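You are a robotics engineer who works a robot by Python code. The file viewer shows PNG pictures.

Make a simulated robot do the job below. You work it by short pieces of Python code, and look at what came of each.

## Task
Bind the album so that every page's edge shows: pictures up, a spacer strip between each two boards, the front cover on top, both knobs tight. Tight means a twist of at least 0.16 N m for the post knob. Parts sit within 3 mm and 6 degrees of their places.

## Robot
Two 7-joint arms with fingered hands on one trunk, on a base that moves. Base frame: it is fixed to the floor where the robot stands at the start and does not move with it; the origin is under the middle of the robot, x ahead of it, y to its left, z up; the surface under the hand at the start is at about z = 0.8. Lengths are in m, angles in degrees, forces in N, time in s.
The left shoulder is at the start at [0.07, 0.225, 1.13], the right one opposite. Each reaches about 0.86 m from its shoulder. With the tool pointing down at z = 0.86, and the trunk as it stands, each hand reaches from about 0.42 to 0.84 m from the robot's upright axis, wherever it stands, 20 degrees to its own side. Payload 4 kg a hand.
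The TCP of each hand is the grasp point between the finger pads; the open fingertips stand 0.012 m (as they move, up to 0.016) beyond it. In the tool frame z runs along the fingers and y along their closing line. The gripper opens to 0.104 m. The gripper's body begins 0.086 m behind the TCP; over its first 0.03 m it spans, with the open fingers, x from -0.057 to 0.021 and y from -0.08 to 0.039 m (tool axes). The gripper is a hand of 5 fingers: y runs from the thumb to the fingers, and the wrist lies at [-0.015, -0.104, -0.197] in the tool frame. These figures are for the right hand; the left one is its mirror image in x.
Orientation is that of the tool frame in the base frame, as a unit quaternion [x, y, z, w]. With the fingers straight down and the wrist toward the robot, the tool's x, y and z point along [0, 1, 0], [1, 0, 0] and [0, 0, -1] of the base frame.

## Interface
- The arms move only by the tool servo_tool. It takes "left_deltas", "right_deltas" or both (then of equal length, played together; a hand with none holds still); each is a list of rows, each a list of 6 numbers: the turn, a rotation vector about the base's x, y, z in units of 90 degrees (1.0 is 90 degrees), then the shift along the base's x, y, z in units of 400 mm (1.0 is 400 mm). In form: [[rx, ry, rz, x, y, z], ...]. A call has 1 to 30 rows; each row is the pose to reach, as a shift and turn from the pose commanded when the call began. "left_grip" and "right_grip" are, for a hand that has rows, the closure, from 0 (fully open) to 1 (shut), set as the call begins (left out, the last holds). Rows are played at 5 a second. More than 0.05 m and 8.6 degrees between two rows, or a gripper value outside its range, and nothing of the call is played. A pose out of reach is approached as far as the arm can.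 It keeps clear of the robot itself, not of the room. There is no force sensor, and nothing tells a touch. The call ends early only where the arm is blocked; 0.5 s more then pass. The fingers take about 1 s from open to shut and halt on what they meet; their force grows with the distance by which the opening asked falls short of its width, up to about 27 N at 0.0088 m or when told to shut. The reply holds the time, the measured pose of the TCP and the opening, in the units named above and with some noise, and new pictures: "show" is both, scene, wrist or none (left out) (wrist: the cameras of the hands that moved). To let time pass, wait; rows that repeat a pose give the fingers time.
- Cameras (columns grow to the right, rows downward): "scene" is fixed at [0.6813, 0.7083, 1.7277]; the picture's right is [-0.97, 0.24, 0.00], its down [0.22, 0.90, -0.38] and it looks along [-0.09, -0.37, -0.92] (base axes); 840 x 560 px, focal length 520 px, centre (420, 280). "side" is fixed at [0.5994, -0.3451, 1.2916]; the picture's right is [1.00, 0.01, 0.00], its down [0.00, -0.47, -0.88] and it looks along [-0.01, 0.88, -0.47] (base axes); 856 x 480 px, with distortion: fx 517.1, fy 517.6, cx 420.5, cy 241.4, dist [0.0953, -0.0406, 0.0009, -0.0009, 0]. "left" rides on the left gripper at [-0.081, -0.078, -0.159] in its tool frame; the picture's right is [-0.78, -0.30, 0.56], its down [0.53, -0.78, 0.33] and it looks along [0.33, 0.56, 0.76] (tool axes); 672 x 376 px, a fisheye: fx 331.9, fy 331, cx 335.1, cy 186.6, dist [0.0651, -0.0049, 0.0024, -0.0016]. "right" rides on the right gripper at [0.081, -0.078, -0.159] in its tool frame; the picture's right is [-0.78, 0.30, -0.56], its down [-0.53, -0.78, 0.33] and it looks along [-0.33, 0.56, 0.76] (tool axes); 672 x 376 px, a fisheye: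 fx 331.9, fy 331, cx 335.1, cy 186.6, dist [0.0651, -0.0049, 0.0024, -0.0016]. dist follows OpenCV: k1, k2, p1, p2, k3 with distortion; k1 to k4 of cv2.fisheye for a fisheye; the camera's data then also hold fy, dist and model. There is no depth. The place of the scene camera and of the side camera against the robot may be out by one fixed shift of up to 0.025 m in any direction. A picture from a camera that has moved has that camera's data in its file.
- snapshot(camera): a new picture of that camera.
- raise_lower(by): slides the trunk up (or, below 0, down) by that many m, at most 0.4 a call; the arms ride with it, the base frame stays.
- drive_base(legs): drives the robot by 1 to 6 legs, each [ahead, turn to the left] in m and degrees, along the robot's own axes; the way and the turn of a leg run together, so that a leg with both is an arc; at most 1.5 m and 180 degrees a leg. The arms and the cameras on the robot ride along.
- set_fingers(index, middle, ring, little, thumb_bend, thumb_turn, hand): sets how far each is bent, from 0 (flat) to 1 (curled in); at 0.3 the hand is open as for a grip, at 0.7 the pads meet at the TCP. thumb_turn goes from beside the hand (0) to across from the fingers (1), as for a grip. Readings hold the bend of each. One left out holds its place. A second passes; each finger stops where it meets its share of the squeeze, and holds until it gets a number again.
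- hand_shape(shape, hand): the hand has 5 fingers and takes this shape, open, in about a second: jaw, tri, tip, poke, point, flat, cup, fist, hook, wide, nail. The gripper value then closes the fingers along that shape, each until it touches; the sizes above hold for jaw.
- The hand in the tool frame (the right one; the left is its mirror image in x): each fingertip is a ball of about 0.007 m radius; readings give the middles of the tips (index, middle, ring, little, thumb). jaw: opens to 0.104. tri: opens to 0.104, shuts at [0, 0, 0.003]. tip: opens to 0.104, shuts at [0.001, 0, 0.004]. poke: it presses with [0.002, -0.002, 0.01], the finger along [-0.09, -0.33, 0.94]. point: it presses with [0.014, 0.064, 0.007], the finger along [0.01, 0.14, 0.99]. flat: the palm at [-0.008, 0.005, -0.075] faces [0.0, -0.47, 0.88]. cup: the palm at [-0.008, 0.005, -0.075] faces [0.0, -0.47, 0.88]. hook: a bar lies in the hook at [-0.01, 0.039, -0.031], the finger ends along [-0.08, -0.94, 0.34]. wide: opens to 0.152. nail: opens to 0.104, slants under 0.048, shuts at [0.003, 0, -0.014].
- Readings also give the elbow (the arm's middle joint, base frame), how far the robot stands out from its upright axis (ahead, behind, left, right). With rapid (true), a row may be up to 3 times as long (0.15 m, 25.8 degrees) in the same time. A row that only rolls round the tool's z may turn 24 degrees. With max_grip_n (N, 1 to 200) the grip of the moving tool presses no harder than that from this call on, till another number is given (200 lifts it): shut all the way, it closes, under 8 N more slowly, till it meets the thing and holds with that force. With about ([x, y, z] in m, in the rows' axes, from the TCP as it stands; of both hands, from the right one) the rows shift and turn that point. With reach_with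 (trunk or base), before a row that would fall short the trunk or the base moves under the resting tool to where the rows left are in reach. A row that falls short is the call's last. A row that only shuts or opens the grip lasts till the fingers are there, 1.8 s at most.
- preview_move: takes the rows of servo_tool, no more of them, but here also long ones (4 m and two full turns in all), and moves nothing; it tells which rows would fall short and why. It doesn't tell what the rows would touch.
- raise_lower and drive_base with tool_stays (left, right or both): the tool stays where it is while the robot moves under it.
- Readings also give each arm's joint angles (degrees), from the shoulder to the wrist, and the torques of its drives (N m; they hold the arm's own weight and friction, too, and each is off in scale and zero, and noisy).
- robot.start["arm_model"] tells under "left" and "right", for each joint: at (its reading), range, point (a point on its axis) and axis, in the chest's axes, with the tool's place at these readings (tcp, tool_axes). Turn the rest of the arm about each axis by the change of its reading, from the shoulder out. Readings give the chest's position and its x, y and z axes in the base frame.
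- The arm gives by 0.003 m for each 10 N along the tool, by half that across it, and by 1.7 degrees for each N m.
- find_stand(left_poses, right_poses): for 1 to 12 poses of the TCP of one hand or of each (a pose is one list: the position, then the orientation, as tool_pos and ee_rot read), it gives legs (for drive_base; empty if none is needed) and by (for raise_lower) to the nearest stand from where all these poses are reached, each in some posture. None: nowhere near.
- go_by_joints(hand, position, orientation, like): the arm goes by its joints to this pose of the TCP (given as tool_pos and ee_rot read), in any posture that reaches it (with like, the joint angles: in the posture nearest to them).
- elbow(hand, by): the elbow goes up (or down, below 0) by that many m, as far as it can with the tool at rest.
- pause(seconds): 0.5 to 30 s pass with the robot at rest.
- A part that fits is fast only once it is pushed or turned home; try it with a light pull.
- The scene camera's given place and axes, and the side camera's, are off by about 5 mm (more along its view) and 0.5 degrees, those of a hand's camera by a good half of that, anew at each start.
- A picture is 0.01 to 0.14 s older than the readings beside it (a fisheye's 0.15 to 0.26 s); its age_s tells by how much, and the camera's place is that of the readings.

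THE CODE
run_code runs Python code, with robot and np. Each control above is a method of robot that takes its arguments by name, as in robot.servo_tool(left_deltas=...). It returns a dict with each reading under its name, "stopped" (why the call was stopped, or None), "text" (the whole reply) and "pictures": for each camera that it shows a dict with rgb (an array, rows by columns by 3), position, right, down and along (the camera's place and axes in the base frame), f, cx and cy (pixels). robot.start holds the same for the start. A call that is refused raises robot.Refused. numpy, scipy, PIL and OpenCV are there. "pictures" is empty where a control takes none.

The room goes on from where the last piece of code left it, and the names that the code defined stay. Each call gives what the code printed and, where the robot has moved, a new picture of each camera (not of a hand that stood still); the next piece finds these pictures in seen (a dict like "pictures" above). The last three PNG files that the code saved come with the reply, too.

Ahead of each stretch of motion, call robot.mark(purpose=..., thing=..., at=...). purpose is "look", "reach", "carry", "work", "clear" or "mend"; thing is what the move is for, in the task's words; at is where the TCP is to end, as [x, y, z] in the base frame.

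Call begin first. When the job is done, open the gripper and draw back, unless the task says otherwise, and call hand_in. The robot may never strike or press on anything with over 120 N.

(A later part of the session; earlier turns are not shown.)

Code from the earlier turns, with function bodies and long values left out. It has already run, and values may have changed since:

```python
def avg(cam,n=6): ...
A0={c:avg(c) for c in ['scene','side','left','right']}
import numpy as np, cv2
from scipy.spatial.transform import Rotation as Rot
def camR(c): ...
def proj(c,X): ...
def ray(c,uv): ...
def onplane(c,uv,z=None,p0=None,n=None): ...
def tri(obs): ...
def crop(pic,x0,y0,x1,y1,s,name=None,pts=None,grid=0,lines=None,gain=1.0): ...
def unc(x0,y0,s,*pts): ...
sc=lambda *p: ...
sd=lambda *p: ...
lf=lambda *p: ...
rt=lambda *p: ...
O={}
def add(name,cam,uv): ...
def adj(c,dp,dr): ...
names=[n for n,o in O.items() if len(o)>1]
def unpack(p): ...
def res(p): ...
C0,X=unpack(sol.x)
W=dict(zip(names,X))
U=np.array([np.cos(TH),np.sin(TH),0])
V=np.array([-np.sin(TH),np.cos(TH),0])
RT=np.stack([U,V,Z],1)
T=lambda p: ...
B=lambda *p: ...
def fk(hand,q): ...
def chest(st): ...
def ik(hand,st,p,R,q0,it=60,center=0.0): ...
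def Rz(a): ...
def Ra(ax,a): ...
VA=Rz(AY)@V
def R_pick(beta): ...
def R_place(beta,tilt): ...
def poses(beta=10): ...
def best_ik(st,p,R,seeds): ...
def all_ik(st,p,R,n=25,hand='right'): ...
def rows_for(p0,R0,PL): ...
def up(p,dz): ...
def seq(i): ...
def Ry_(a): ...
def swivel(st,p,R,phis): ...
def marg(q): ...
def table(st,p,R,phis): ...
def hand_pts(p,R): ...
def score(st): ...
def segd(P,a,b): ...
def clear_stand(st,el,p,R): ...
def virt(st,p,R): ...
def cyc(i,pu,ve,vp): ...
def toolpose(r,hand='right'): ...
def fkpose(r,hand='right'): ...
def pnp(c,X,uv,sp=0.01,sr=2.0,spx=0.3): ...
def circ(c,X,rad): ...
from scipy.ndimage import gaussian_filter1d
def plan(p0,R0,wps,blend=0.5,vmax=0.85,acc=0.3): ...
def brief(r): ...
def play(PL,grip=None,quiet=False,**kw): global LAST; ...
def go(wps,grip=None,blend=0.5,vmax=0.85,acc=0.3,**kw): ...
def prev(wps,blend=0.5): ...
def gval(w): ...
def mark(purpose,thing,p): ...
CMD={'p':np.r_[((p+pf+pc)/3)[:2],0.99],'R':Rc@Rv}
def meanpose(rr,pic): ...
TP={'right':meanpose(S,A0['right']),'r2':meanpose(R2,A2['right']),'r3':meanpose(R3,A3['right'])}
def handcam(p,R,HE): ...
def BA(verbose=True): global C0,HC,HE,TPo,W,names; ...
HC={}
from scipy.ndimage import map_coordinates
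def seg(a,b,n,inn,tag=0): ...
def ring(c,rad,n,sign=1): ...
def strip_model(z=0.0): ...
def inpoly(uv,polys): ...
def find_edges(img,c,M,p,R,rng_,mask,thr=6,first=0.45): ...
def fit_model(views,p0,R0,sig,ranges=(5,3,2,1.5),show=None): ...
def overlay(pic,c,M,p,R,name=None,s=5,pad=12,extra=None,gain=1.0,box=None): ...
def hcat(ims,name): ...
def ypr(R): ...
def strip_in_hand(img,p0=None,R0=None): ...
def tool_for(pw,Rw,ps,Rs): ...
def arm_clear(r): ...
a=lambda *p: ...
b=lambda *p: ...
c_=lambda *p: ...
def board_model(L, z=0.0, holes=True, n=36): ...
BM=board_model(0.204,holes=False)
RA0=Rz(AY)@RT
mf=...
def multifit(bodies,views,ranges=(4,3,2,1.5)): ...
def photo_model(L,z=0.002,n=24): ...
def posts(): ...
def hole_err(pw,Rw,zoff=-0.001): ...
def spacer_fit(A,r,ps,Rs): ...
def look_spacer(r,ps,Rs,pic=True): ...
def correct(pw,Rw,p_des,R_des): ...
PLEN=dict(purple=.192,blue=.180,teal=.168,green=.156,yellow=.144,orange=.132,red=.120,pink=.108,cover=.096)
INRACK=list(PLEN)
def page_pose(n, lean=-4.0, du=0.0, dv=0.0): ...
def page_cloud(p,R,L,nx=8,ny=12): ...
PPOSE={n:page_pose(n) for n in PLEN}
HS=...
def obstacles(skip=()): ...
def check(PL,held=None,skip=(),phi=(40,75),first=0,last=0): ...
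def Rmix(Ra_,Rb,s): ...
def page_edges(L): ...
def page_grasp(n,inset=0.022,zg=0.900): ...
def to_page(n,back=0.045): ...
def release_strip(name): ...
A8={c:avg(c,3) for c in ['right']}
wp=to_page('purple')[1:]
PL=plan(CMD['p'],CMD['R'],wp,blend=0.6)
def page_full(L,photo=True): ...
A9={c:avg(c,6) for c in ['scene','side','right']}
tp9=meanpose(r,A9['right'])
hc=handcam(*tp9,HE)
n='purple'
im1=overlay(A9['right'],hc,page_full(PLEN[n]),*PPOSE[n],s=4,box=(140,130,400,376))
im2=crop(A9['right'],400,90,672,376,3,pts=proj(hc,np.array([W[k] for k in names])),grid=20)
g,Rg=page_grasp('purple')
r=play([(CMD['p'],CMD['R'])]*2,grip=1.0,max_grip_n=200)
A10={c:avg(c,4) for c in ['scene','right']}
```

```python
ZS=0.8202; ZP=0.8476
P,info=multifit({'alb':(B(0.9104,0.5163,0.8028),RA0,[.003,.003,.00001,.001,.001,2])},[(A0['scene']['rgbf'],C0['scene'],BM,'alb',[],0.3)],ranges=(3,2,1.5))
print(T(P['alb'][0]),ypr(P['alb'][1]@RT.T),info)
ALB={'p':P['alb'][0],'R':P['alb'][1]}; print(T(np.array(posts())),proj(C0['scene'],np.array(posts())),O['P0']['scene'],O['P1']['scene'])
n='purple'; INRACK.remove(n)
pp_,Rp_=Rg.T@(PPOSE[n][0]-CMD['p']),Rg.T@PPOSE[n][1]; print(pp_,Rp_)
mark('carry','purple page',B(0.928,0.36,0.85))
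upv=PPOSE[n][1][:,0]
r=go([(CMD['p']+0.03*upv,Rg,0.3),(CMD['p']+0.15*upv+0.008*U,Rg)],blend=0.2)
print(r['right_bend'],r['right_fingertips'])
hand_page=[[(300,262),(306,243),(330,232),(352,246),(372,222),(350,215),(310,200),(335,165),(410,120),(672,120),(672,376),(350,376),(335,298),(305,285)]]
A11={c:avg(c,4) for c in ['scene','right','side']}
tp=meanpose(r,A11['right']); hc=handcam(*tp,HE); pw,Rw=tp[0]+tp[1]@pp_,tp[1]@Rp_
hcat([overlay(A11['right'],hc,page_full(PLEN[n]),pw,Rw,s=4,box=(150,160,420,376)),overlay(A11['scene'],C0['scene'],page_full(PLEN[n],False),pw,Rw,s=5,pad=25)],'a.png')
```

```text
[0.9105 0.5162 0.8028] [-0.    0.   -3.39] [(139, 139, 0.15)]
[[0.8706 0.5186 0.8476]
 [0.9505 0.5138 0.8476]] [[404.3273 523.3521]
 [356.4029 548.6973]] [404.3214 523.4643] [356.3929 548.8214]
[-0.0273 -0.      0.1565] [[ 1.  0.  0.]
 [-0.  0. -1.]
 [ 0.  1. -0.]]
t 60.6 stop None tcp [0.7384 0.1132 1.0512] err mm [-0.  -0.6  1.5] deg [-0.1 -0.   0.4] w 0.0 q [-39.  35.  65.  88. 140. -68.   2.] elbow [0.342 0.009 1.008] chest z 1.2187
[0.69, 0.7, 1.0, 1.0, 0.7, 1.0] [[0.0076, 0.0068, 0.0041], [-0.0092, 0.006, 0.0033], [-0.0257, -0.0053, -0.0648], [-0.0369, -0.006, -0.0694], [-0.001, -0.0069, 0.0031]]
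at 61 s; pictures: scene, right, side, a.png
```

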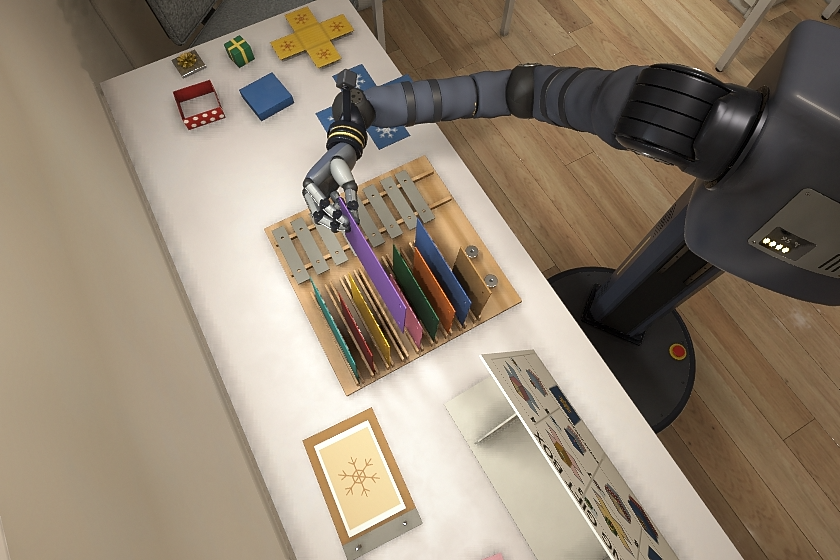

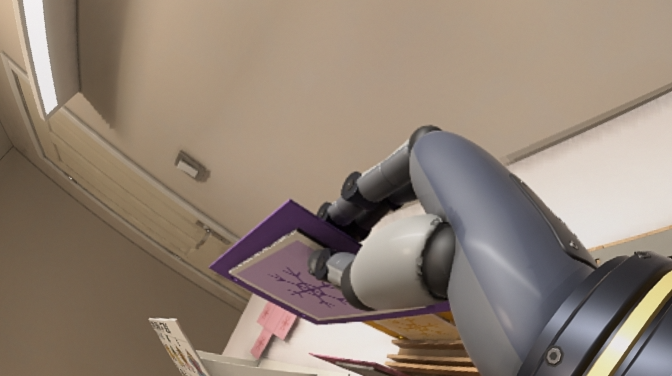

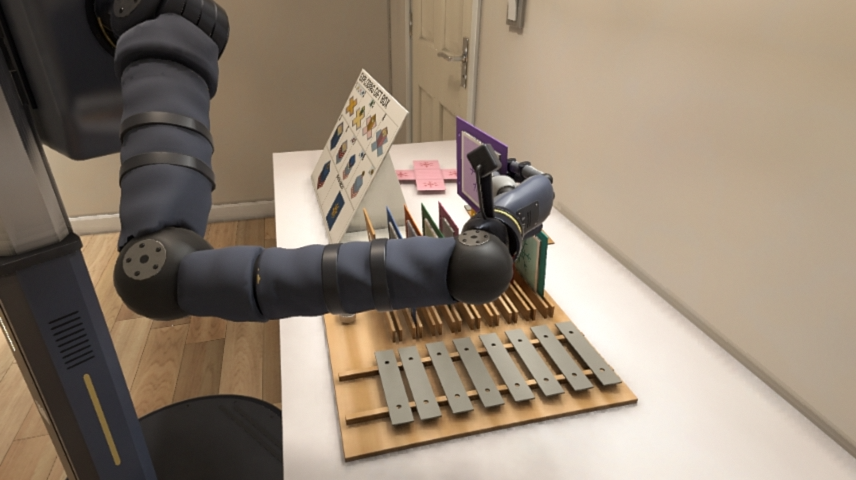

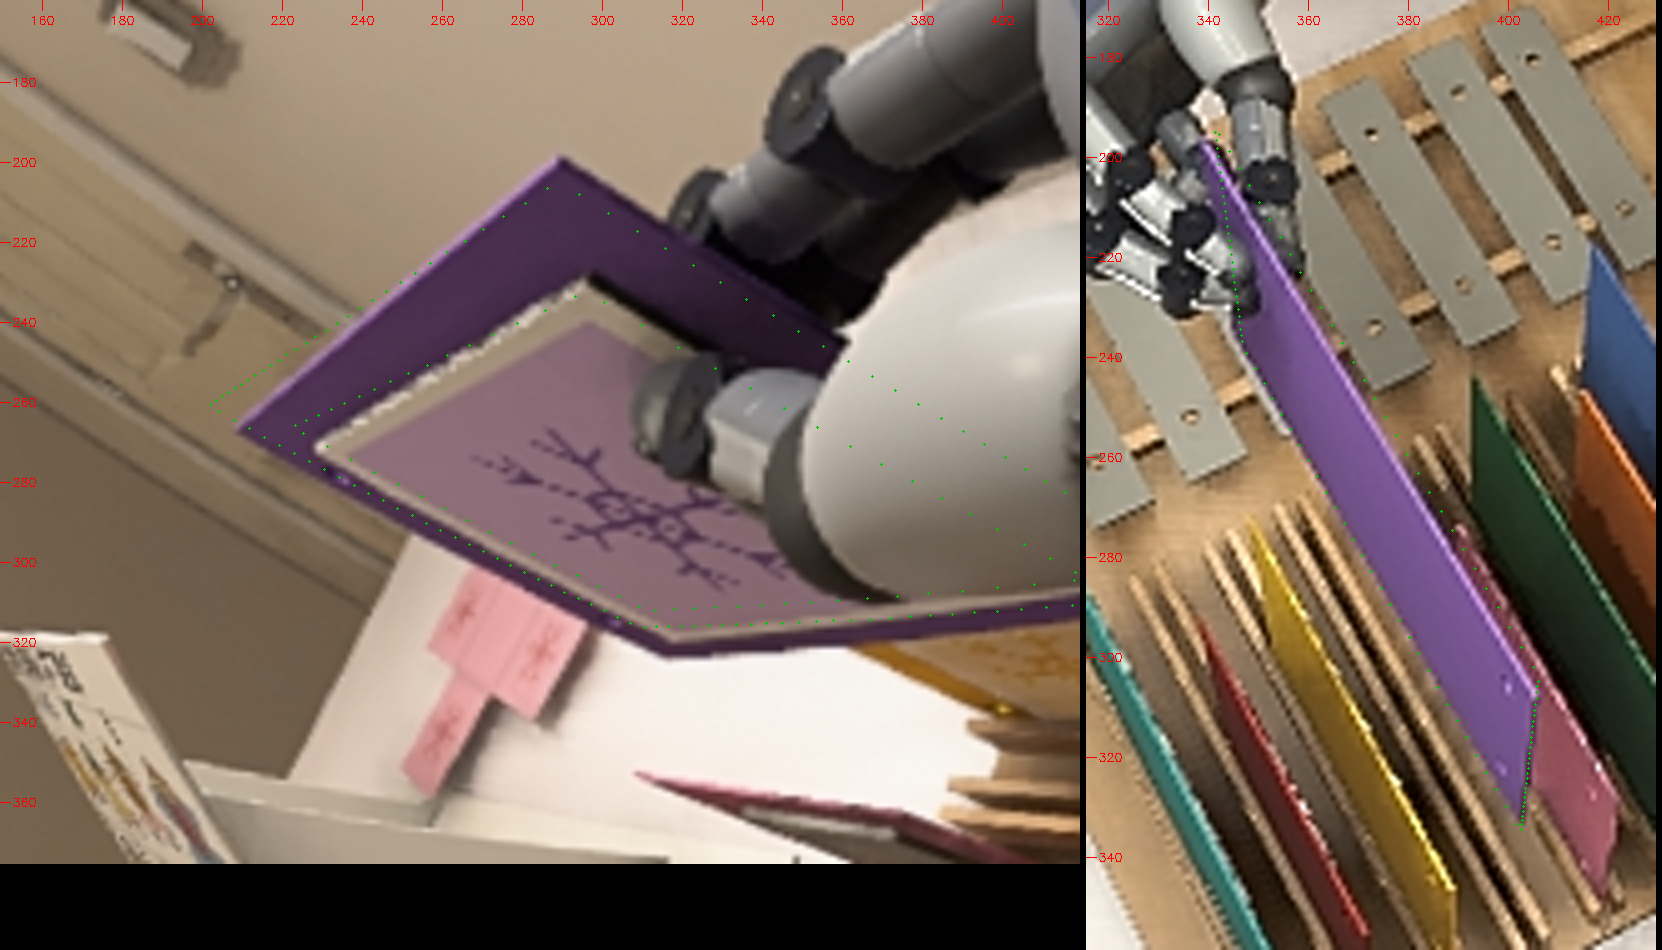

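```python
pg=r'''
_fe=find_edges
def find_edges(img,c,M,p,R,rng_,mask,thr=6,first=0.45):
    if img.ndim==3: return _fe(img,c,M,p,R,rng_,mask,thr,first)
    X=p+M[:,:3]@R.T; uv=proj(c,X); t=proj(c,X+1e-4*M[:,3:6]@R.T)-uv; t/=np.linalg.norm(t,axis=1)[:,None]
    n=np.c_[-t[:,1],t[:,0]]; ins=proj(c,X+1e-4*M[:,6:9]@R.T)-uv; n*=-np.sign((n*ins).sum(1))[:,None]
    s=np.arange(-rng_-1,rng_+1.01,0.25); q=uv[:,None,:]+s[None,:,None]*n[:,None,:]
    pr=map_coordinates(img,[q[...,1],q[...,0]],order=1,mode='nearest'); g=-gaussian_filter1d(pr,3.0,axis=1,order=1,mode='nearest')*4
    g=g*np.exp(-0.5*(s/(1.2*rng_))**2); j=g.argmax(1); H,W_=img.shape
    ok=(uv[:,0]>2)&(uv[:,0]<W_-3)&(uv[:,1]>2)&(uv[:,1]<H-3)&~inpoly(uv,mask)&(g.max(1)>0.1)
    return uv+s[j][:,None]*n,n,ok.astype(float)
def chroma(im):
    im=np.asarray(im,np.float32)+6; return im/im.sum(-1,keepdims=True)
def likeness(img,c,p,R,L,mask,sig=0.045):
    Mm=np.r_[seg((-.05,.002,0),(.05,.002,0),20,(0,0,0)),seg((.057,0,0),(.057,.03-L,0),20,(0,0,0)),seg((-.057,0,0),(-.057,.03-L,0),20,(0,0,0)),seg((-.05,.021-L,0),(.05,.021-L,0),20,(0,0,0))]
    uv=proj(c,p+Mm[:,:3]@R.T); H,W_=img.shape[:2]; uv=uv[(uv[:,0]>0)&(uv[:,0]<W_-1)&(uv[:,1]>0)&(uv[:,1]<H-1)&~inpoly(uv,mask)]
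    ch=chroma(cv2.GaussianBlur(img,(0,0),0.6)); sm=ch[np.round(uv[:,1]).astype(int),np.round(uv[:,0]).astype(int)]
    D=np.linalg.norm(sm[:,None]-sm[None],axis=-1); sat=np.linalg.norm(sm-1/3,axis=1); ref=sm[((D<0.03).sum(1)*np.minimum(sat,0.12)).argmax()]
    return np.exp(-0.5*(np.linalg.norm(ch-ref,axis=-1)/sig)**2)
def hand_mask(c,p,R,grow=1.5,sub=None):
    out=[]
    for s in (HS if sub is None else HS[sub]):
        X=p+R@s[:3]; d=(X-c['position'])@c['along']; uv=proj(c,X)[0]; rad=c['f']*s[3]/d+grow; t=np.linspace(0,2*np.pi,12,endpoint=False)
        out.append(uv+rad*np.c_[np.cos(t),np.sin(t)])
    return out
def inhand(P,k='part'):
    return P['tool'][1].T@(P[k][0]-P['tool'][0]),P['tool'][1].T@P[k][1]
R_pt=np.array([[1,0,0],[0,0,-1],[0,1,0.]])
def page_fit(A,r,n,pp_,Rp_,scene=True,coarse=(12,8,5,3),rs=(6,3,4)):
    L=PLEN[n]; tp=meanpose(r,A['right']); M=board_model(L,holes=False,n=30)
    # the part's prior turns about the pinch, so its origin is moved there
    piv=Rp_.T@(np.array([0,0,0.003])-pp_); sh=lambda M_: np.c_[M_[:,:3]-piv,M_[:,3:]]
    p0,R0=tp[0]+tp[1]@(pp_+Rp_@piv),tp[1]@Rp_
    msc=hand_mask(C0['scene'],*tp)+[cv2.convexHull(np.concatenate(hand_mask(C0['scene'],*tp,sub=[2,7,13,14,16])).astype(np.float32))[:,0]]
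    bod={'tool':(*tp,[.0015]*3+[.12]*3),'part':(p0,R0,[.003,.003,.002,rs[0],rs[1],rs[2]])}
    if coarse:
        pw=p0-R0@piv; hc=handcam(*tp,HE)
        V_=[(likeness(A['right']['rgbf'],hc,pw,R0,L,hand_page),'tool',sh(M),'part',hand_page,0.6)]
        if scene: V_.append((likeness(A['scene']['rgbf'],C0['scene'],pw,R0,L,msc),C0['scene'],sh(M),'part',msc,0.5))
        P,info=multifit(bod,V_,ranges=coarse); bod['part']=(*P['part'],bod['part'][2])
    V_=[(A['right']['rgbf'],'tool',sh(M),'part',hand_page,0.6)]
    if scene: V_.append((A['scene']['rgbf'],C0['scene'],sh(board_model(L,holes=True,n=40)),'part',msc,0.25))
    P,info=multifit(bod,V_,ranges=(2.5,2,1.5))
    P['part']=(P['part'][0]-P['part'][1]@piv,P['part'][1])
    return P,info,tp
'''
open('pg.py','w').write(pg); exec(pg)
P,info,tp=page_fit(A11,r,n,pp_,Rp_,scene=False); pp_,Rp_=inhand(P); print(info,pp_,np.degrees(Rot.from_matrix(Rp_@R_pt.T).as_rotvec()))
hcat([overlay(A11['right'],handcam(*P['tool'],HE),page_full(PLEN[n]),*P['part'],s=4,box=(190,180,420,340)),overlay(A11['scene'],C0['scene'],page_full(PLEN[n],False),*P['part'],s=4,pad=10)],'a.png')
def page_target(tau,h):  # h: height of the holes' middle over the post tops
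    R=ALB['R']@Ra([1,0,0],-tau); return np.r_[ALB['p'][:2],ZP+h]+R@np.array([0,0,0.001]),R
pT,RTt=tool_for(*page_target(6,0.04),pp_,Rp_); print(T(pT))
held=page_cloud(pp_,Rp_,PLEN[n])
def to_album_page(pT,RTt):
    p0_,R0_=CMD['p'].copy(),CMD['R'].copy(); u=T(p0_)[0]
    return [(B((u+0.93)/2,0.17,1.05),Rmix(R0_,RTt,0.5)),(B(0.925,T(pT)[1]-0.05,0.99),Rmix(R0_,RTt,0.95)),(pT,RTt,0.6)]
wp=to_album_page(pT,RTt); PL=plan(CMD['p'],CMD['R'],wp,blend=0.8,vmax=0.7); check(PL,held); prev(wp,0.8)
```

```text
[(75, 75, 0.1)] [-0.0357 -0.0038  0.1548] [ 1.9088 -2.7556  1.788 ]
[0.9295 0.3597 0.9073]
20 rows, joint margin 34 {'held-yellow': (0.022, 4), 'held-teal': (0.03, 16), 'hand-teal': (0.031, 19), 'arm-blue': (0.033, 19), 'held-pink': (0.034, 0)}
18 rows; every row is in reach
at 61 s; pictures: scene, side, a.png
```

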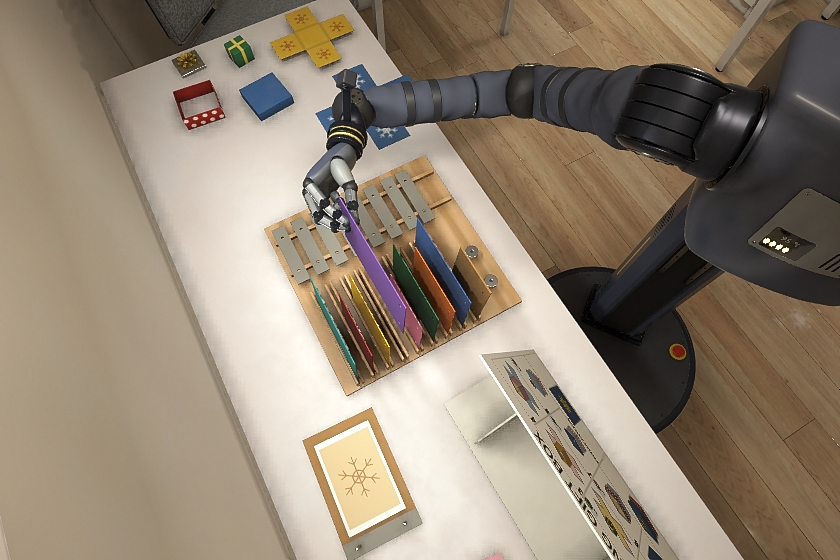

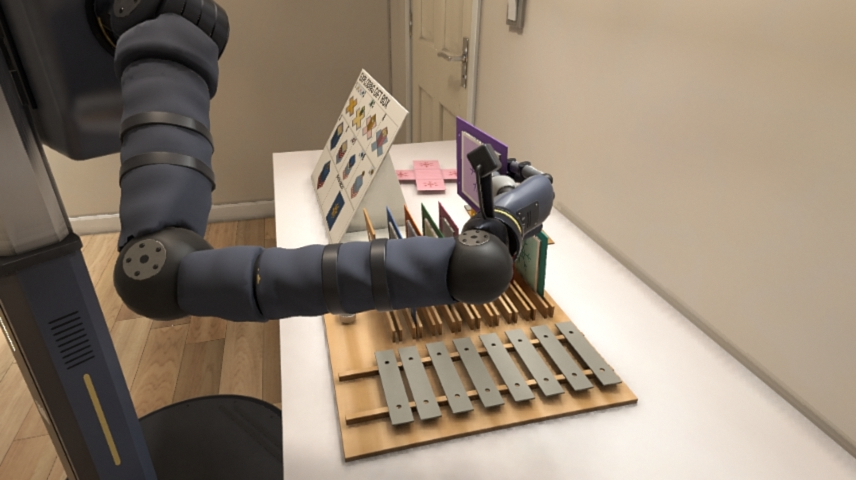

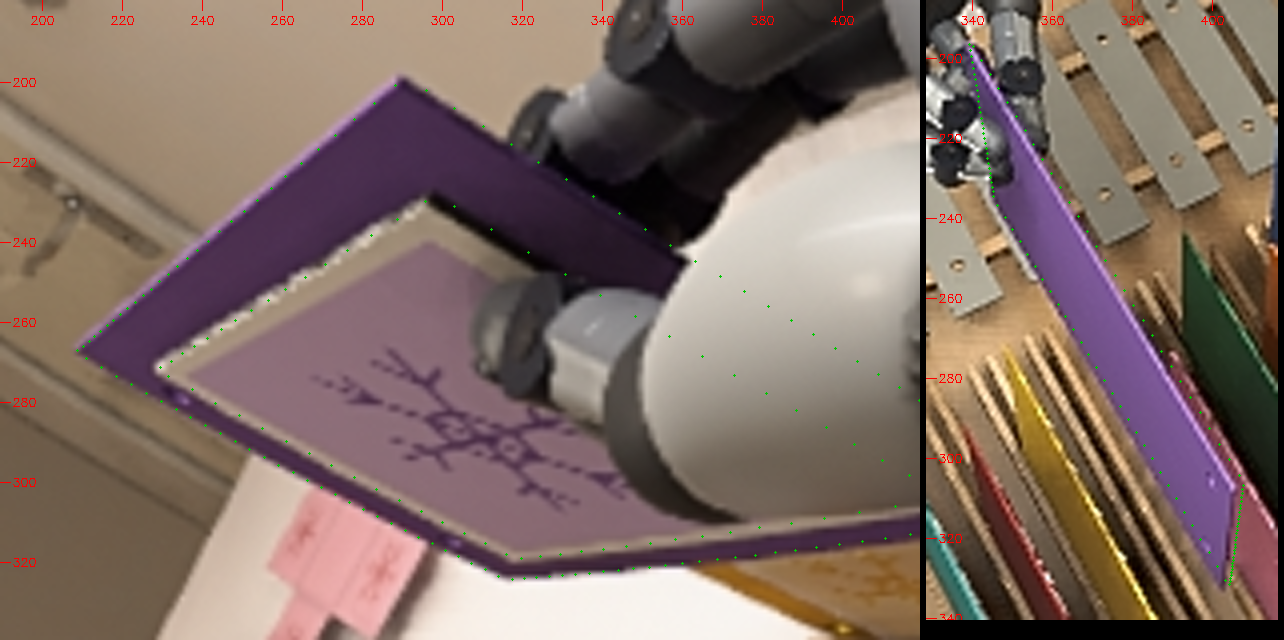

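```python
def to_album_page(pT,RTt):
    p0_,R0_=CMD['p'].copy(),CMD['R'].copy(); u=T(p0_)[0]
    return [(B((u+0.93)/2,0.17,1.065),Rmix(R0_,RTt,0.5)),(B(0.925,T(pT)[1]-0.04,0.995),Rmix(R0_,RTt,0.95)),(pT,RTt,0.6)]
r=go(to_album_page(pT,RTt),blend=0.8,vmax=0.7)
print(r['right_bend'],r['right_fingertips'],arm_clear(r))
def look_page(r,n,pp_,Rp_,coarse=(12,8,5,3),pic=True):
    A={c:avg(c,6) for c in ['scene','side','right']}
    P,info,tp=page_fit(A,r,n,pp_,Rp_,coarse=coarse); pw,Rw=P['part']; pp2,Rp2=inhand(P)
    print(info,'tool',T(P['tool'][0]),'shift',T(P['tool'][0]-tp[0]))
    print(' page',T(pw),np.round(np.degrees(Rot.from_matrix(ALB['R'].T@Rw).as_rotvec()),2),'holes',hole_err(pw,Rw).tolist(),'in hand',pp2,np.round(np.degrees(Rot.from_matrix(Rp2@R_pt.T).as_rotvec()),2))
    if pic:
        hc=handcam(*P['tool'],HE); M=board_model(PLEN[n],holes=False)
        hcat([overlay(A['right'],hc,M,pw,Rw,s=4,box=(190,185,390,345),extra=proj(hc,np.array(posts()))),overlay(A['scene'],C0['scene'],M,pw,Rw,s=9,box=(335,490,432,560),extra=proj(C0['scene'],np.array(posts())) if pic==2 else None)],'a.png')
    return pw,Rw,pp2,Rp2,A
pw,Rw,pp2,Rp2,A=look_page(r,n,pp_,Rp_)
```

```text
t 65.8 stop None tcp [0.9292 0.3591 0.9065] err mm [-0.3 -0.6 -0.8] deg [-0.  -0.4  0.2] w 0.0 q [ 25.  54.  -9.  60.  95. -73. 104.] elbow [0.591 0.107 1.049] chest z 1.2187
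[0.7, 0.7, 1.0, 1.0, 0.7, 1.0] [[0.0077, 0.0067, 0.0042], [-0.0092, 0.0072, 0.0034], [-0.0263, -0.005, -0.0653], [-0.0369, -0.006, -0.0694], [-0.001, -0.0069, 0.0031]] (np.float64(0.228), np.float64(0.205))
[(59, 66, 0.15), (134, 147, 0.11)] tool [0.933  0.3599 0.9095] shift [0.0032 0.0011 0.0033]
 page [0.9179 0.516  0.8864] [-5.83 -4.65 -1.26] holes [[7.58, 0.82, 34.57], [7.3, -0.6, 41.13]] in hand [-0.0314  0.0009  0.1554] [ 1.98 -0.96 -2.41]
at 66 s; pictures: scene, right, side, a.png
```

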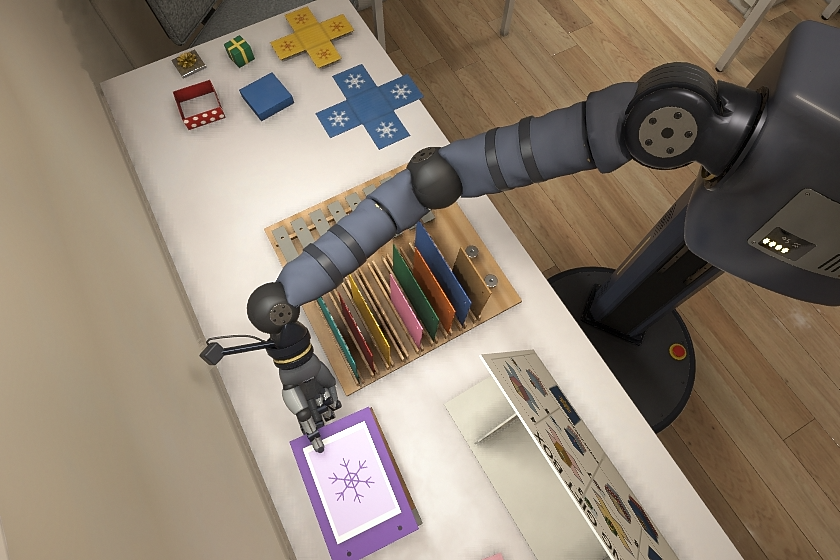

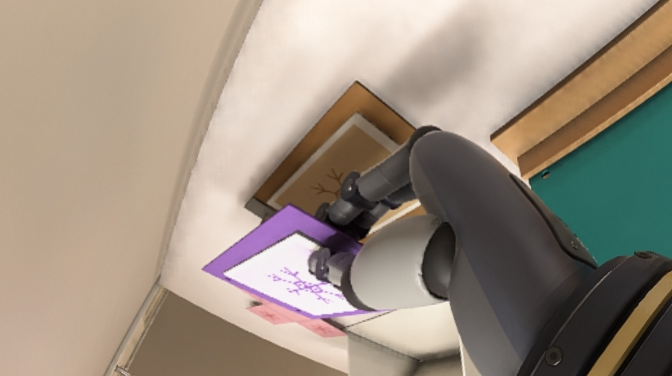

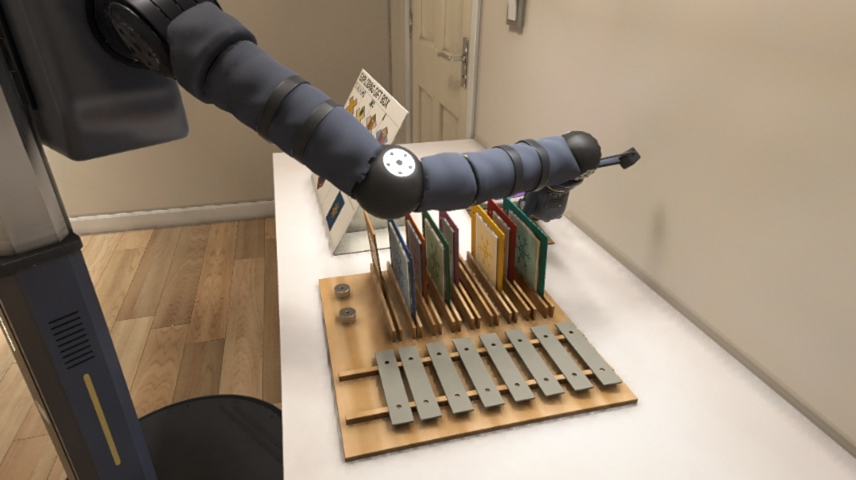

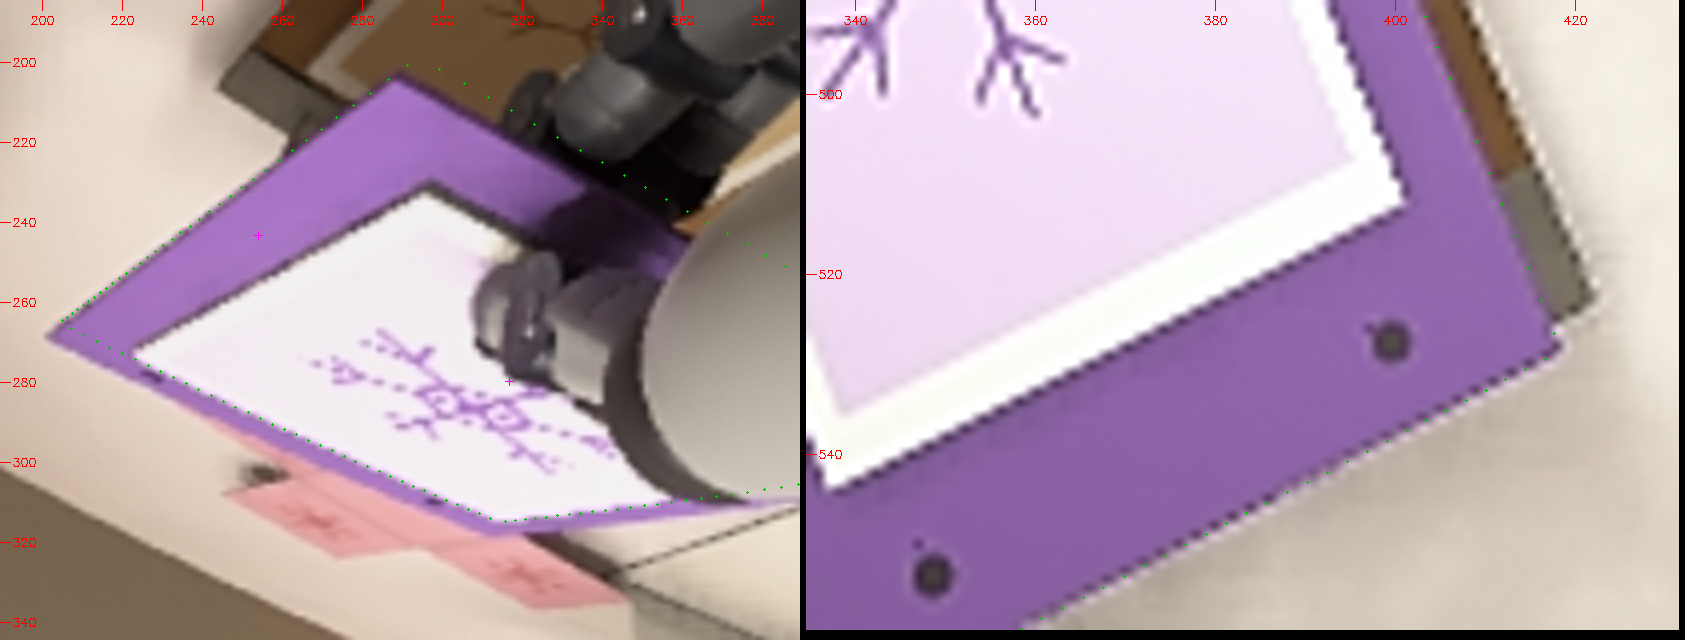

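```python
A12=A; R12=r
tp=meanpose(r,A['right']); hc=handcam(*tp,HE); pw0,Rw0=tp[0]+tp[1]@pp_,tp[1]@Rp_
lk=likeness(A['right']['rgbf'],hc,pw0,Rw0,PLEN[n],hand_page)
msc=hand_mask(C0['scene'],*tp)
lk2=likeness(A['scene']['rgbf'],C0['scene'],pw0,Rw0,PLEN[n],msc)
g8=lambda l: {'rgb':np.repeat((l*255).astype(np.uint8)[...,None],3,2)}
hcat([overlay(g8(lk),hc,board_model(PLEN[n]),pw0,Rw0,s=4,box=(190,185,420,345)),overlay(g8(lk2),C0['scene'],board_model(PLEN[n]),pw0,Rw0,s=4,box=(270,380,440,560))],'a.png')
print(A['right']['rgb'][[240,230,285,300,310,305],[250,290,245,280,315,350]])
```

```text
[[167 115 195]
 [160 110 188]
 [189 154 203]
 [231 208 238]
 [244 239 242]
 [224 213 219]]
at 66 s; pictures: a.png
```

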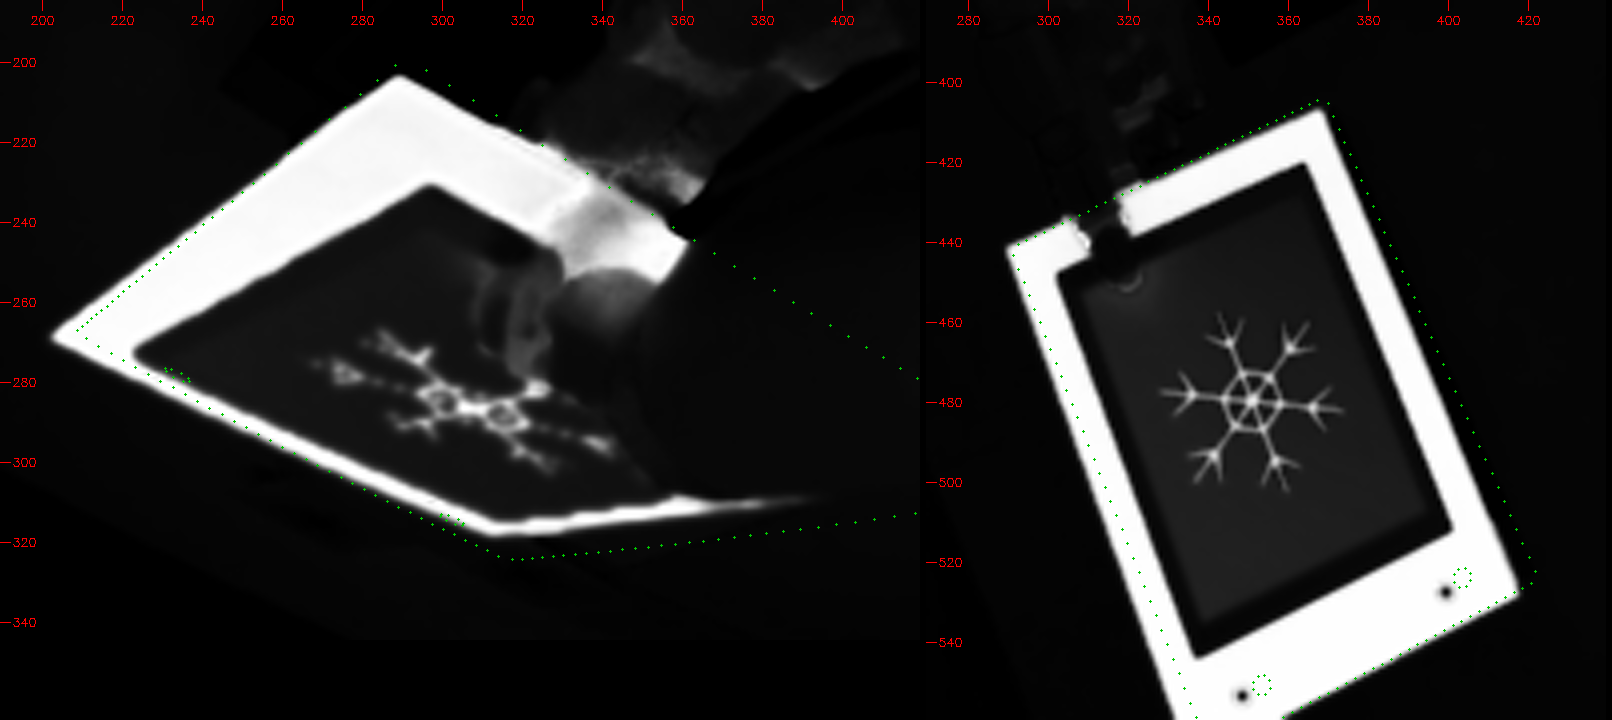

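```python
pg2=r'''
def find_edges_near(img,c,M,p,R,rng_,mask,thr=5):
    X=p+M[:,:3]@R.T; uv=proj(c,X); t=proj(c,X+1e-4*M[:,3:6]@R.T)-uv; t/=np.linalg.norm(t,axis=1)[:,None]
    n=np.c_[-t[:,1],t[:,0]]; s=np.arange(-rng_-1,rng_+1.01,0.25); pr=0
    for o in (-0.6,0,0.6):
        q=uv[:,None,:]+s[None,:,None]*n[:,None,:]+o*t[:,None,:]
        pr=pr+np.stack([map_coordinates(img[...,k],[q[...,1],q[...,0]],order=1,mode='nearest') for k in range(3)],-1)/3
    g=np.linalg.norm(gaussian_filter1d(pr,2.0,axis=1,order=1,mode='nearest'),axis=-1)*4
    H,W_=img.shape[:2]; ok=(uv[:,0]>2)&(uv[:,0]<W_-3)&(uv[:,1]>2)&(uv[:,1]<H-3)&~inpoly(uv,mask); out=uv.copy(); wt=np.zeros(len(uv))
    for i in np.where(ok)[0]:
        gi=g[i]; pk=[j for j in range(4,len(s)-4) if gi[j]>=gi[j-1] and gi[j]>gi[j+1] and gi[j]>thr]
        if not pk: continue
        j=max(pk,key=lambda j:gi[j]*np.exp(-0.5*(s[j]/1.0)**2))
        d=0.5*(gi[j-1]-gi[j+1])/(gi[j-1]-2*gi[j]+gi[j+1]-1e-9); out[i]=uv[i]+(s[j]+0.25*d)*n[i]; wt[i]=1
    return out,n,wt
class Near:
    def __init__(s,a): s.a=a; s.ndim=-1
_fe2=find_edges
def find_edges(img,c,M,p,R,rng_,mask,thr=6,first=0.45):
    if isinstance(img,Near): return find_edges_near(img.a,c,M,p,R,rng_,mask)
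    return _fe2(img,c,M,p,R,rng_,mask,thr,first)
def sil_model(L,n=30):
    M=board_model(L,holes=False,n=n); M[n:3*n,2]=-0.002; return M
def page_fit(A,r,n,pp_,Rp_,scene=True,coarse=(12,8,5,3),rs=(6,3,4)):
    L=PLEN[n]; tp=meanpose(r,A['right'])
    piv=Rp_.T@(np.array([0,0,0.003])-pp_); sh=lambda M_: np.c_[M_[:,:3]-piv,M_[:,3:]]
    p0,R0=tp[0]+tp[1]@(pp_+Rp_@piv),tp[1]@Rp_
    msc=hand_mask(C0['scene'],*tp,sub=[2,7,13,14,15,16,17])+[cv2.convexHull(np.concatenate(hand_mask(C0['scene'],*tp,sub=[2,7,13,14,16])).astype(np.float32))[:,0]]
    bod={'tool':(*tp,[.0015]*3+[.12]*3),'part':(p0,R0,[.003,.003,.002,rs[0],rs[1],rs[2]])}
    pw=p0-R0@piv; hc=handcam(*tp,HE)
    V_=[(likeness(A['right']['rgbf'],hc,pw,R0,L,hand_page),'tool',sh(sil_model(L)),'part',hand_page,0.6)]
    if scene: V_.append((likeness(A['scene']['rgbf'],C0['scene'],pw,R0,L,msc),C0['scene'],sh(board_model(L,holes=False,n=30)),'part',msc,0.5))
    P,info=multifit(bod,V_,ranges=coarse); X0={k:P[k] for k in P}
    Mh=sil_model(L); Mh=np.r_[Mh[:30],Mh[60:]]
    V_=[(Near(A['right']['rgbf']),'tool',sh(Mh),'part',hand_page,0.6)]
    if scene: V_.append((Near(A['scene']['rgbf']),C0['scene'],sh(board_model(L,holes=True,n=40)),'part',msc,0.25))
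    P,info=multifit(bod,V_,ranges=(1.5,1.5,1.2),start=X0)
    P['part']=(P['part'][0]-P['part'][1]@piv,P['part'][1])
    return P,info,tp
'''
open('pg2.py','w').write(pg2); exec(pg2)
mf=mf.replace("def multifit(bodies,views,ranges=(4,3,2,1.5)):","def multifit(bodies,views,ranges=(4,3,2,1.5),start=None):").replace("    def poses_(x):","""    if start:
        for i,k in enumerate(free):
            b=bodies[k]; x[6*i:6*i+3]=b[1].T@(start[k][0]-b[0]); x[6*i+3:6*i+6]=Rot.from_matrix(b[1].T@start[k][1]).as_rotvec()
    def poses_(x):""")
open('mf.py','w').write(mf); exec(mf)
pw,Rw,pp2,Rp2,A=look_page(r,n,pp_,Rp_)
pw,Rw,pp2,Rp2,A=look_page(r,n,pp2,Rp2,coarse=(4,3))
```

```text
[(61, 66, 0.1), (148, 149, 0.2)] tool [0.9317 0.3592 0.9074] shift [0.0019 0.0004 0.0012]
 page [0.9177 0.5157 0.8894] [-5.55 -4.66 -1.31] holes [[7.38, 0.6, 37.54], [7.1, -0.92, 44.12]] in hand [-0.0301 -0.0042  0.1552] [ 2.28 -0.88 -2.43]
[(62, 67, 0.13), (148, 149, 0.2)] tool [0.9316 0.3593 0.9074] shift [0.0018 0.0005 0.0011]
 page [0.9177 0.5157 0.8894] [-5.7  -4.7  -1.33] holes [[7.38, 0.62, 37.52], [7.09, -0.91, 44.16]] in hand [-0.03   -0.0042  0.1552] [ 2.14 -0.87 -2.46]
at 66 s; pictures: a.png
```

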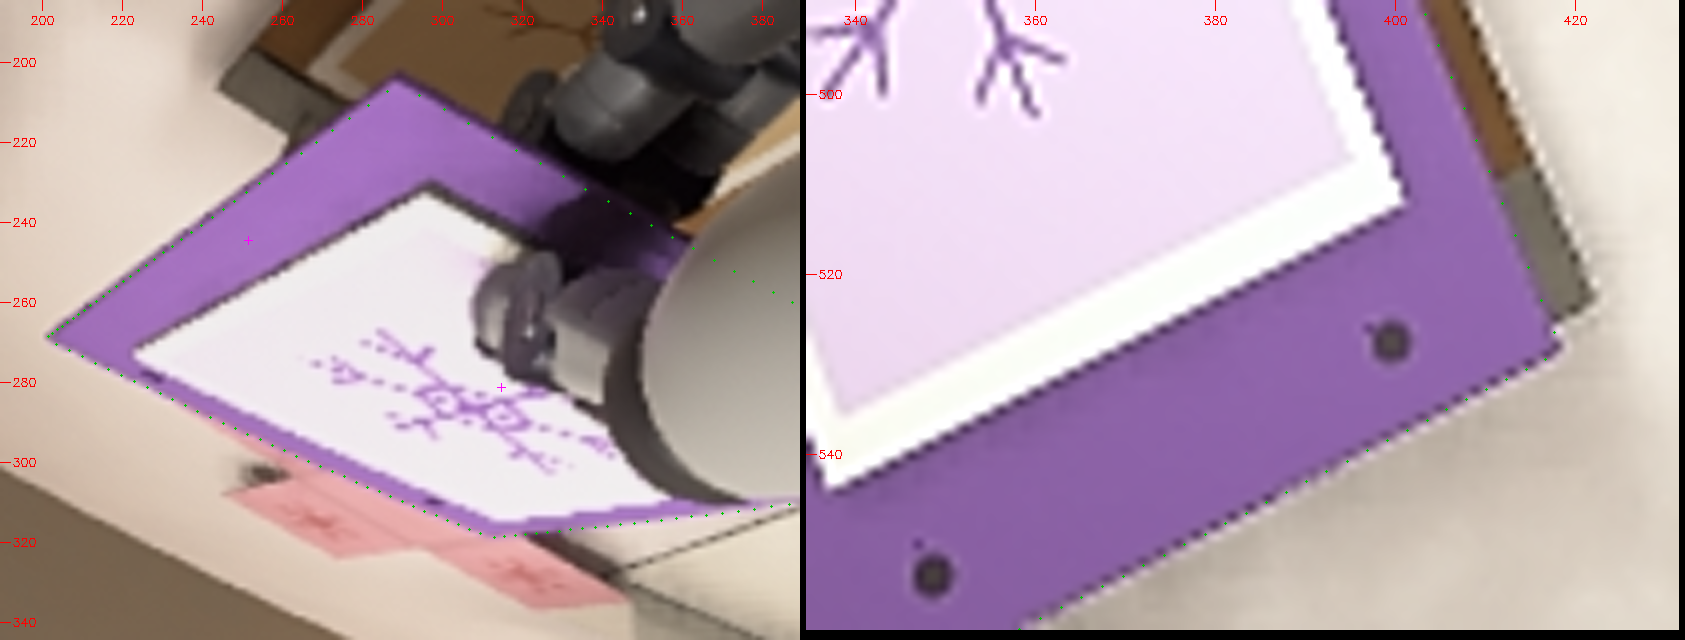

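```python
pp_,Rp_=pp2,Rp2; held=page_cloud(pp_,Rp_,PLEN[n])
tgt=correct(pw,Rw,*page_target(6,0.005))
PL=plan(CMD['p'],CMD['R'],[(up(tgt[0],0.012),tgt[1],0.4),(*tgt,0.15)],blend=0.1); check(PL,held,phi=(50,75))
r=play(PL)
pw,Rw,pp2,Rp2,A=look_page(r,n,pp_,Rp_,coarse=(6,4,3),pic=2)
```

```text
5 rows, joint margin 48 {'held-posts': (0.007, 4), 'hand-table': (0.022, 4), 'arm-teal': (0.03, 4), 'hand-teal': (0.031, 4), 'arm-red': (0.032, 4), 'hand-wall': (0.034, 4), 'arm-yellow': (0.034, 4)}
t 67.3 stop None tcp [0.9287 0.3598 0.871 ] err mm [ 2.  -0.7  0.6] deg [0.1 0.  0.2] w 0.0 q [ 30.  50. -12.  50.  94. -77. 100.] elbow [0.6   0.134 1.043] chest z 1.2187
[(63, 67, 0.16), (152, 152, 0.1)] tool [0.928  0.3594 0.8709] shift [ 0.0001 -0.0003  0.0009]
 page [0.9101 0.5175 0.8549] [-6.22  1.77 -0.39] holes [[-0.5, 1.46, 7.57], [-0.54, 0.78, 5.14]] in hand [-0.0295 -0.0049  0.157 ] [ 1.9  -0.51 -1.12]
at 67 s; pictures: scene, right, side, a.png
```

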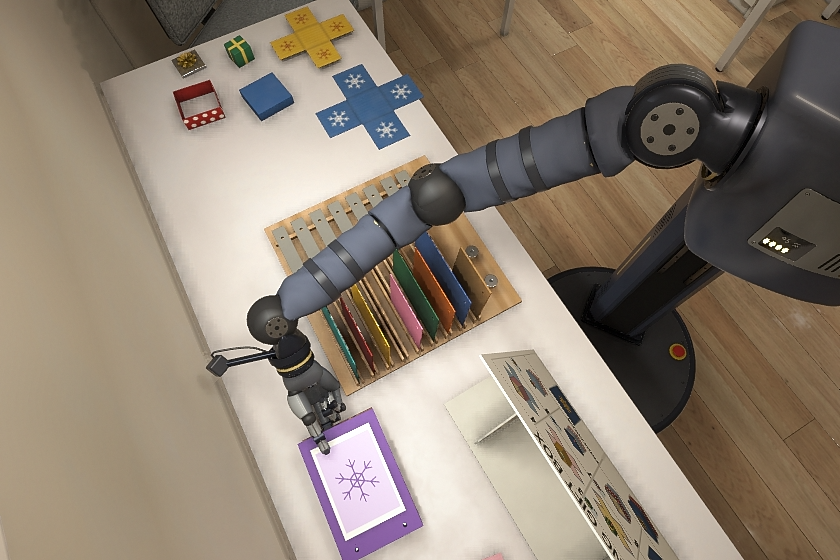

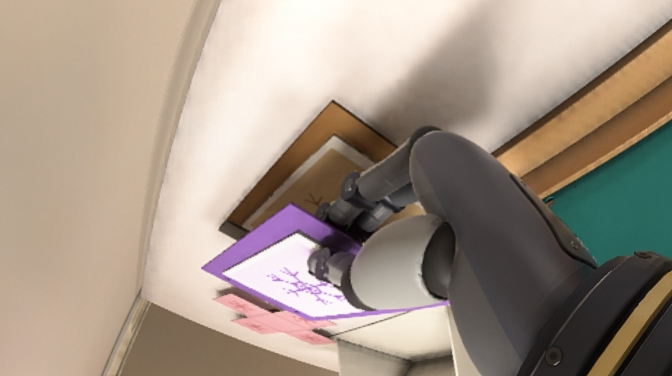

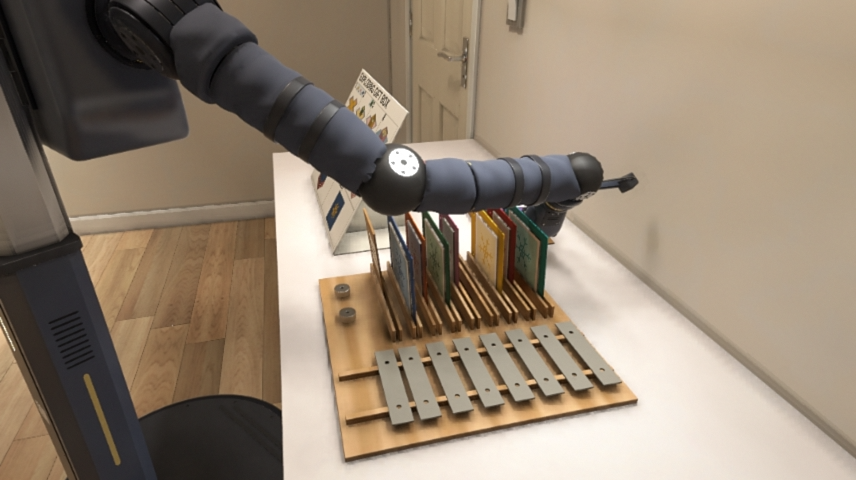

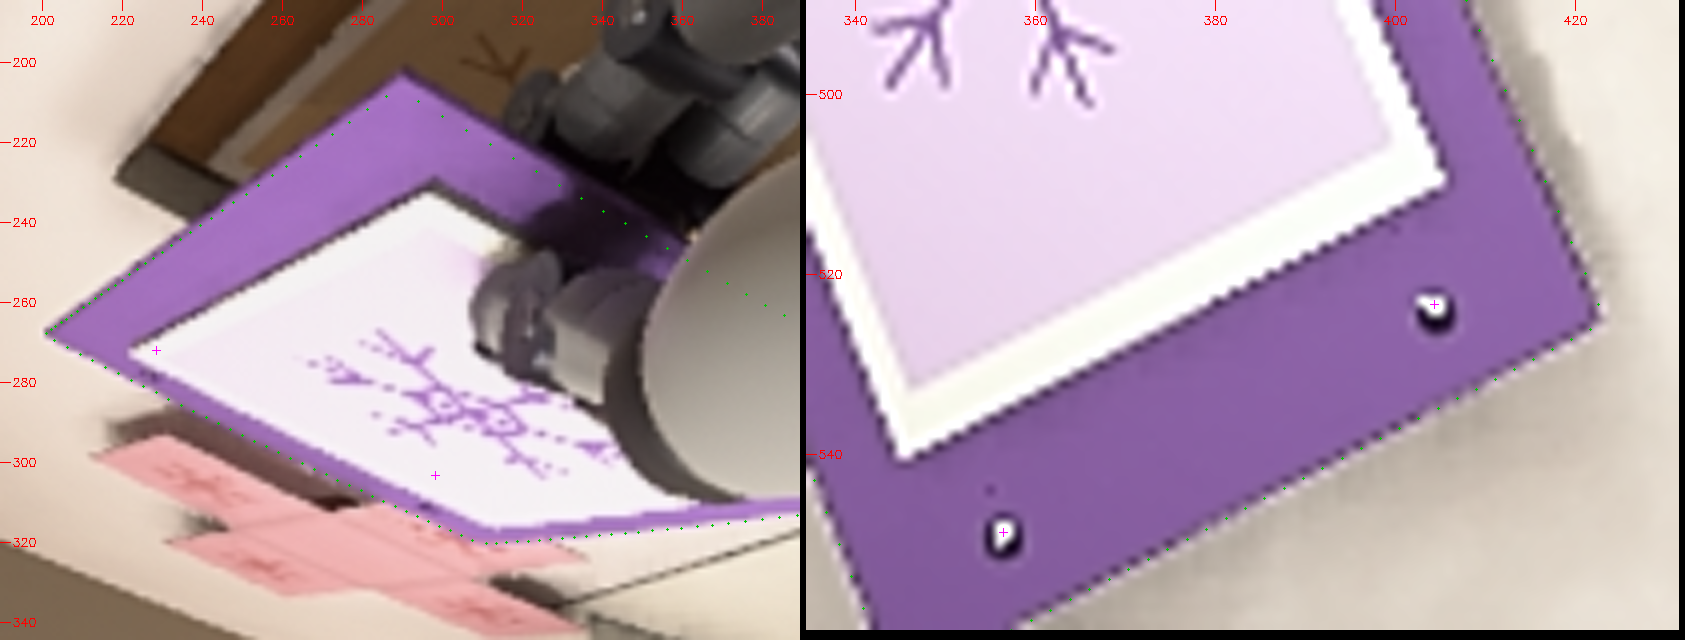

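```python
pd,Rd=page_target(6,0.003); Rd=Rmix(Rd,Ra(VA,1.0)@Rd,0.5)
r=go([(*correct(pw,Rw,pd,Rd),0.08)])
pw,Rw,pp2,Rp2,A=look_page(r,n,pp2,Rp2,coarse=(4,3),pic=1)
```

```text
t 68.3 stop None tcp [0.9281 0.3594 0.8671] err mm [-0.1 -0.1  0.1] deg [0.1 0.1 0.3] w 0.0 q [ 30.  50. -11.  49.  94. -76.  98.] elbow [0.598 0.135 1.044] chest z 1.2187
[(66, 68, 0.2), (151, 154, 0.1)] tool [0.9281 0.3596 0.8682] shift [-0.0004  0.0006  0.0014]
 page [0.9099 0.5164 0.8524] [-6.28  0.15 -0.02] holes [[-0.63, 0.07, 3.88], [-0.63, 0.02, 3.67]] in hand [-0.0291 -0.0052  0.1559] [ 1.71 -0.54 -1.33]
at 68 s; pictures: scene, right, side, a.png
```

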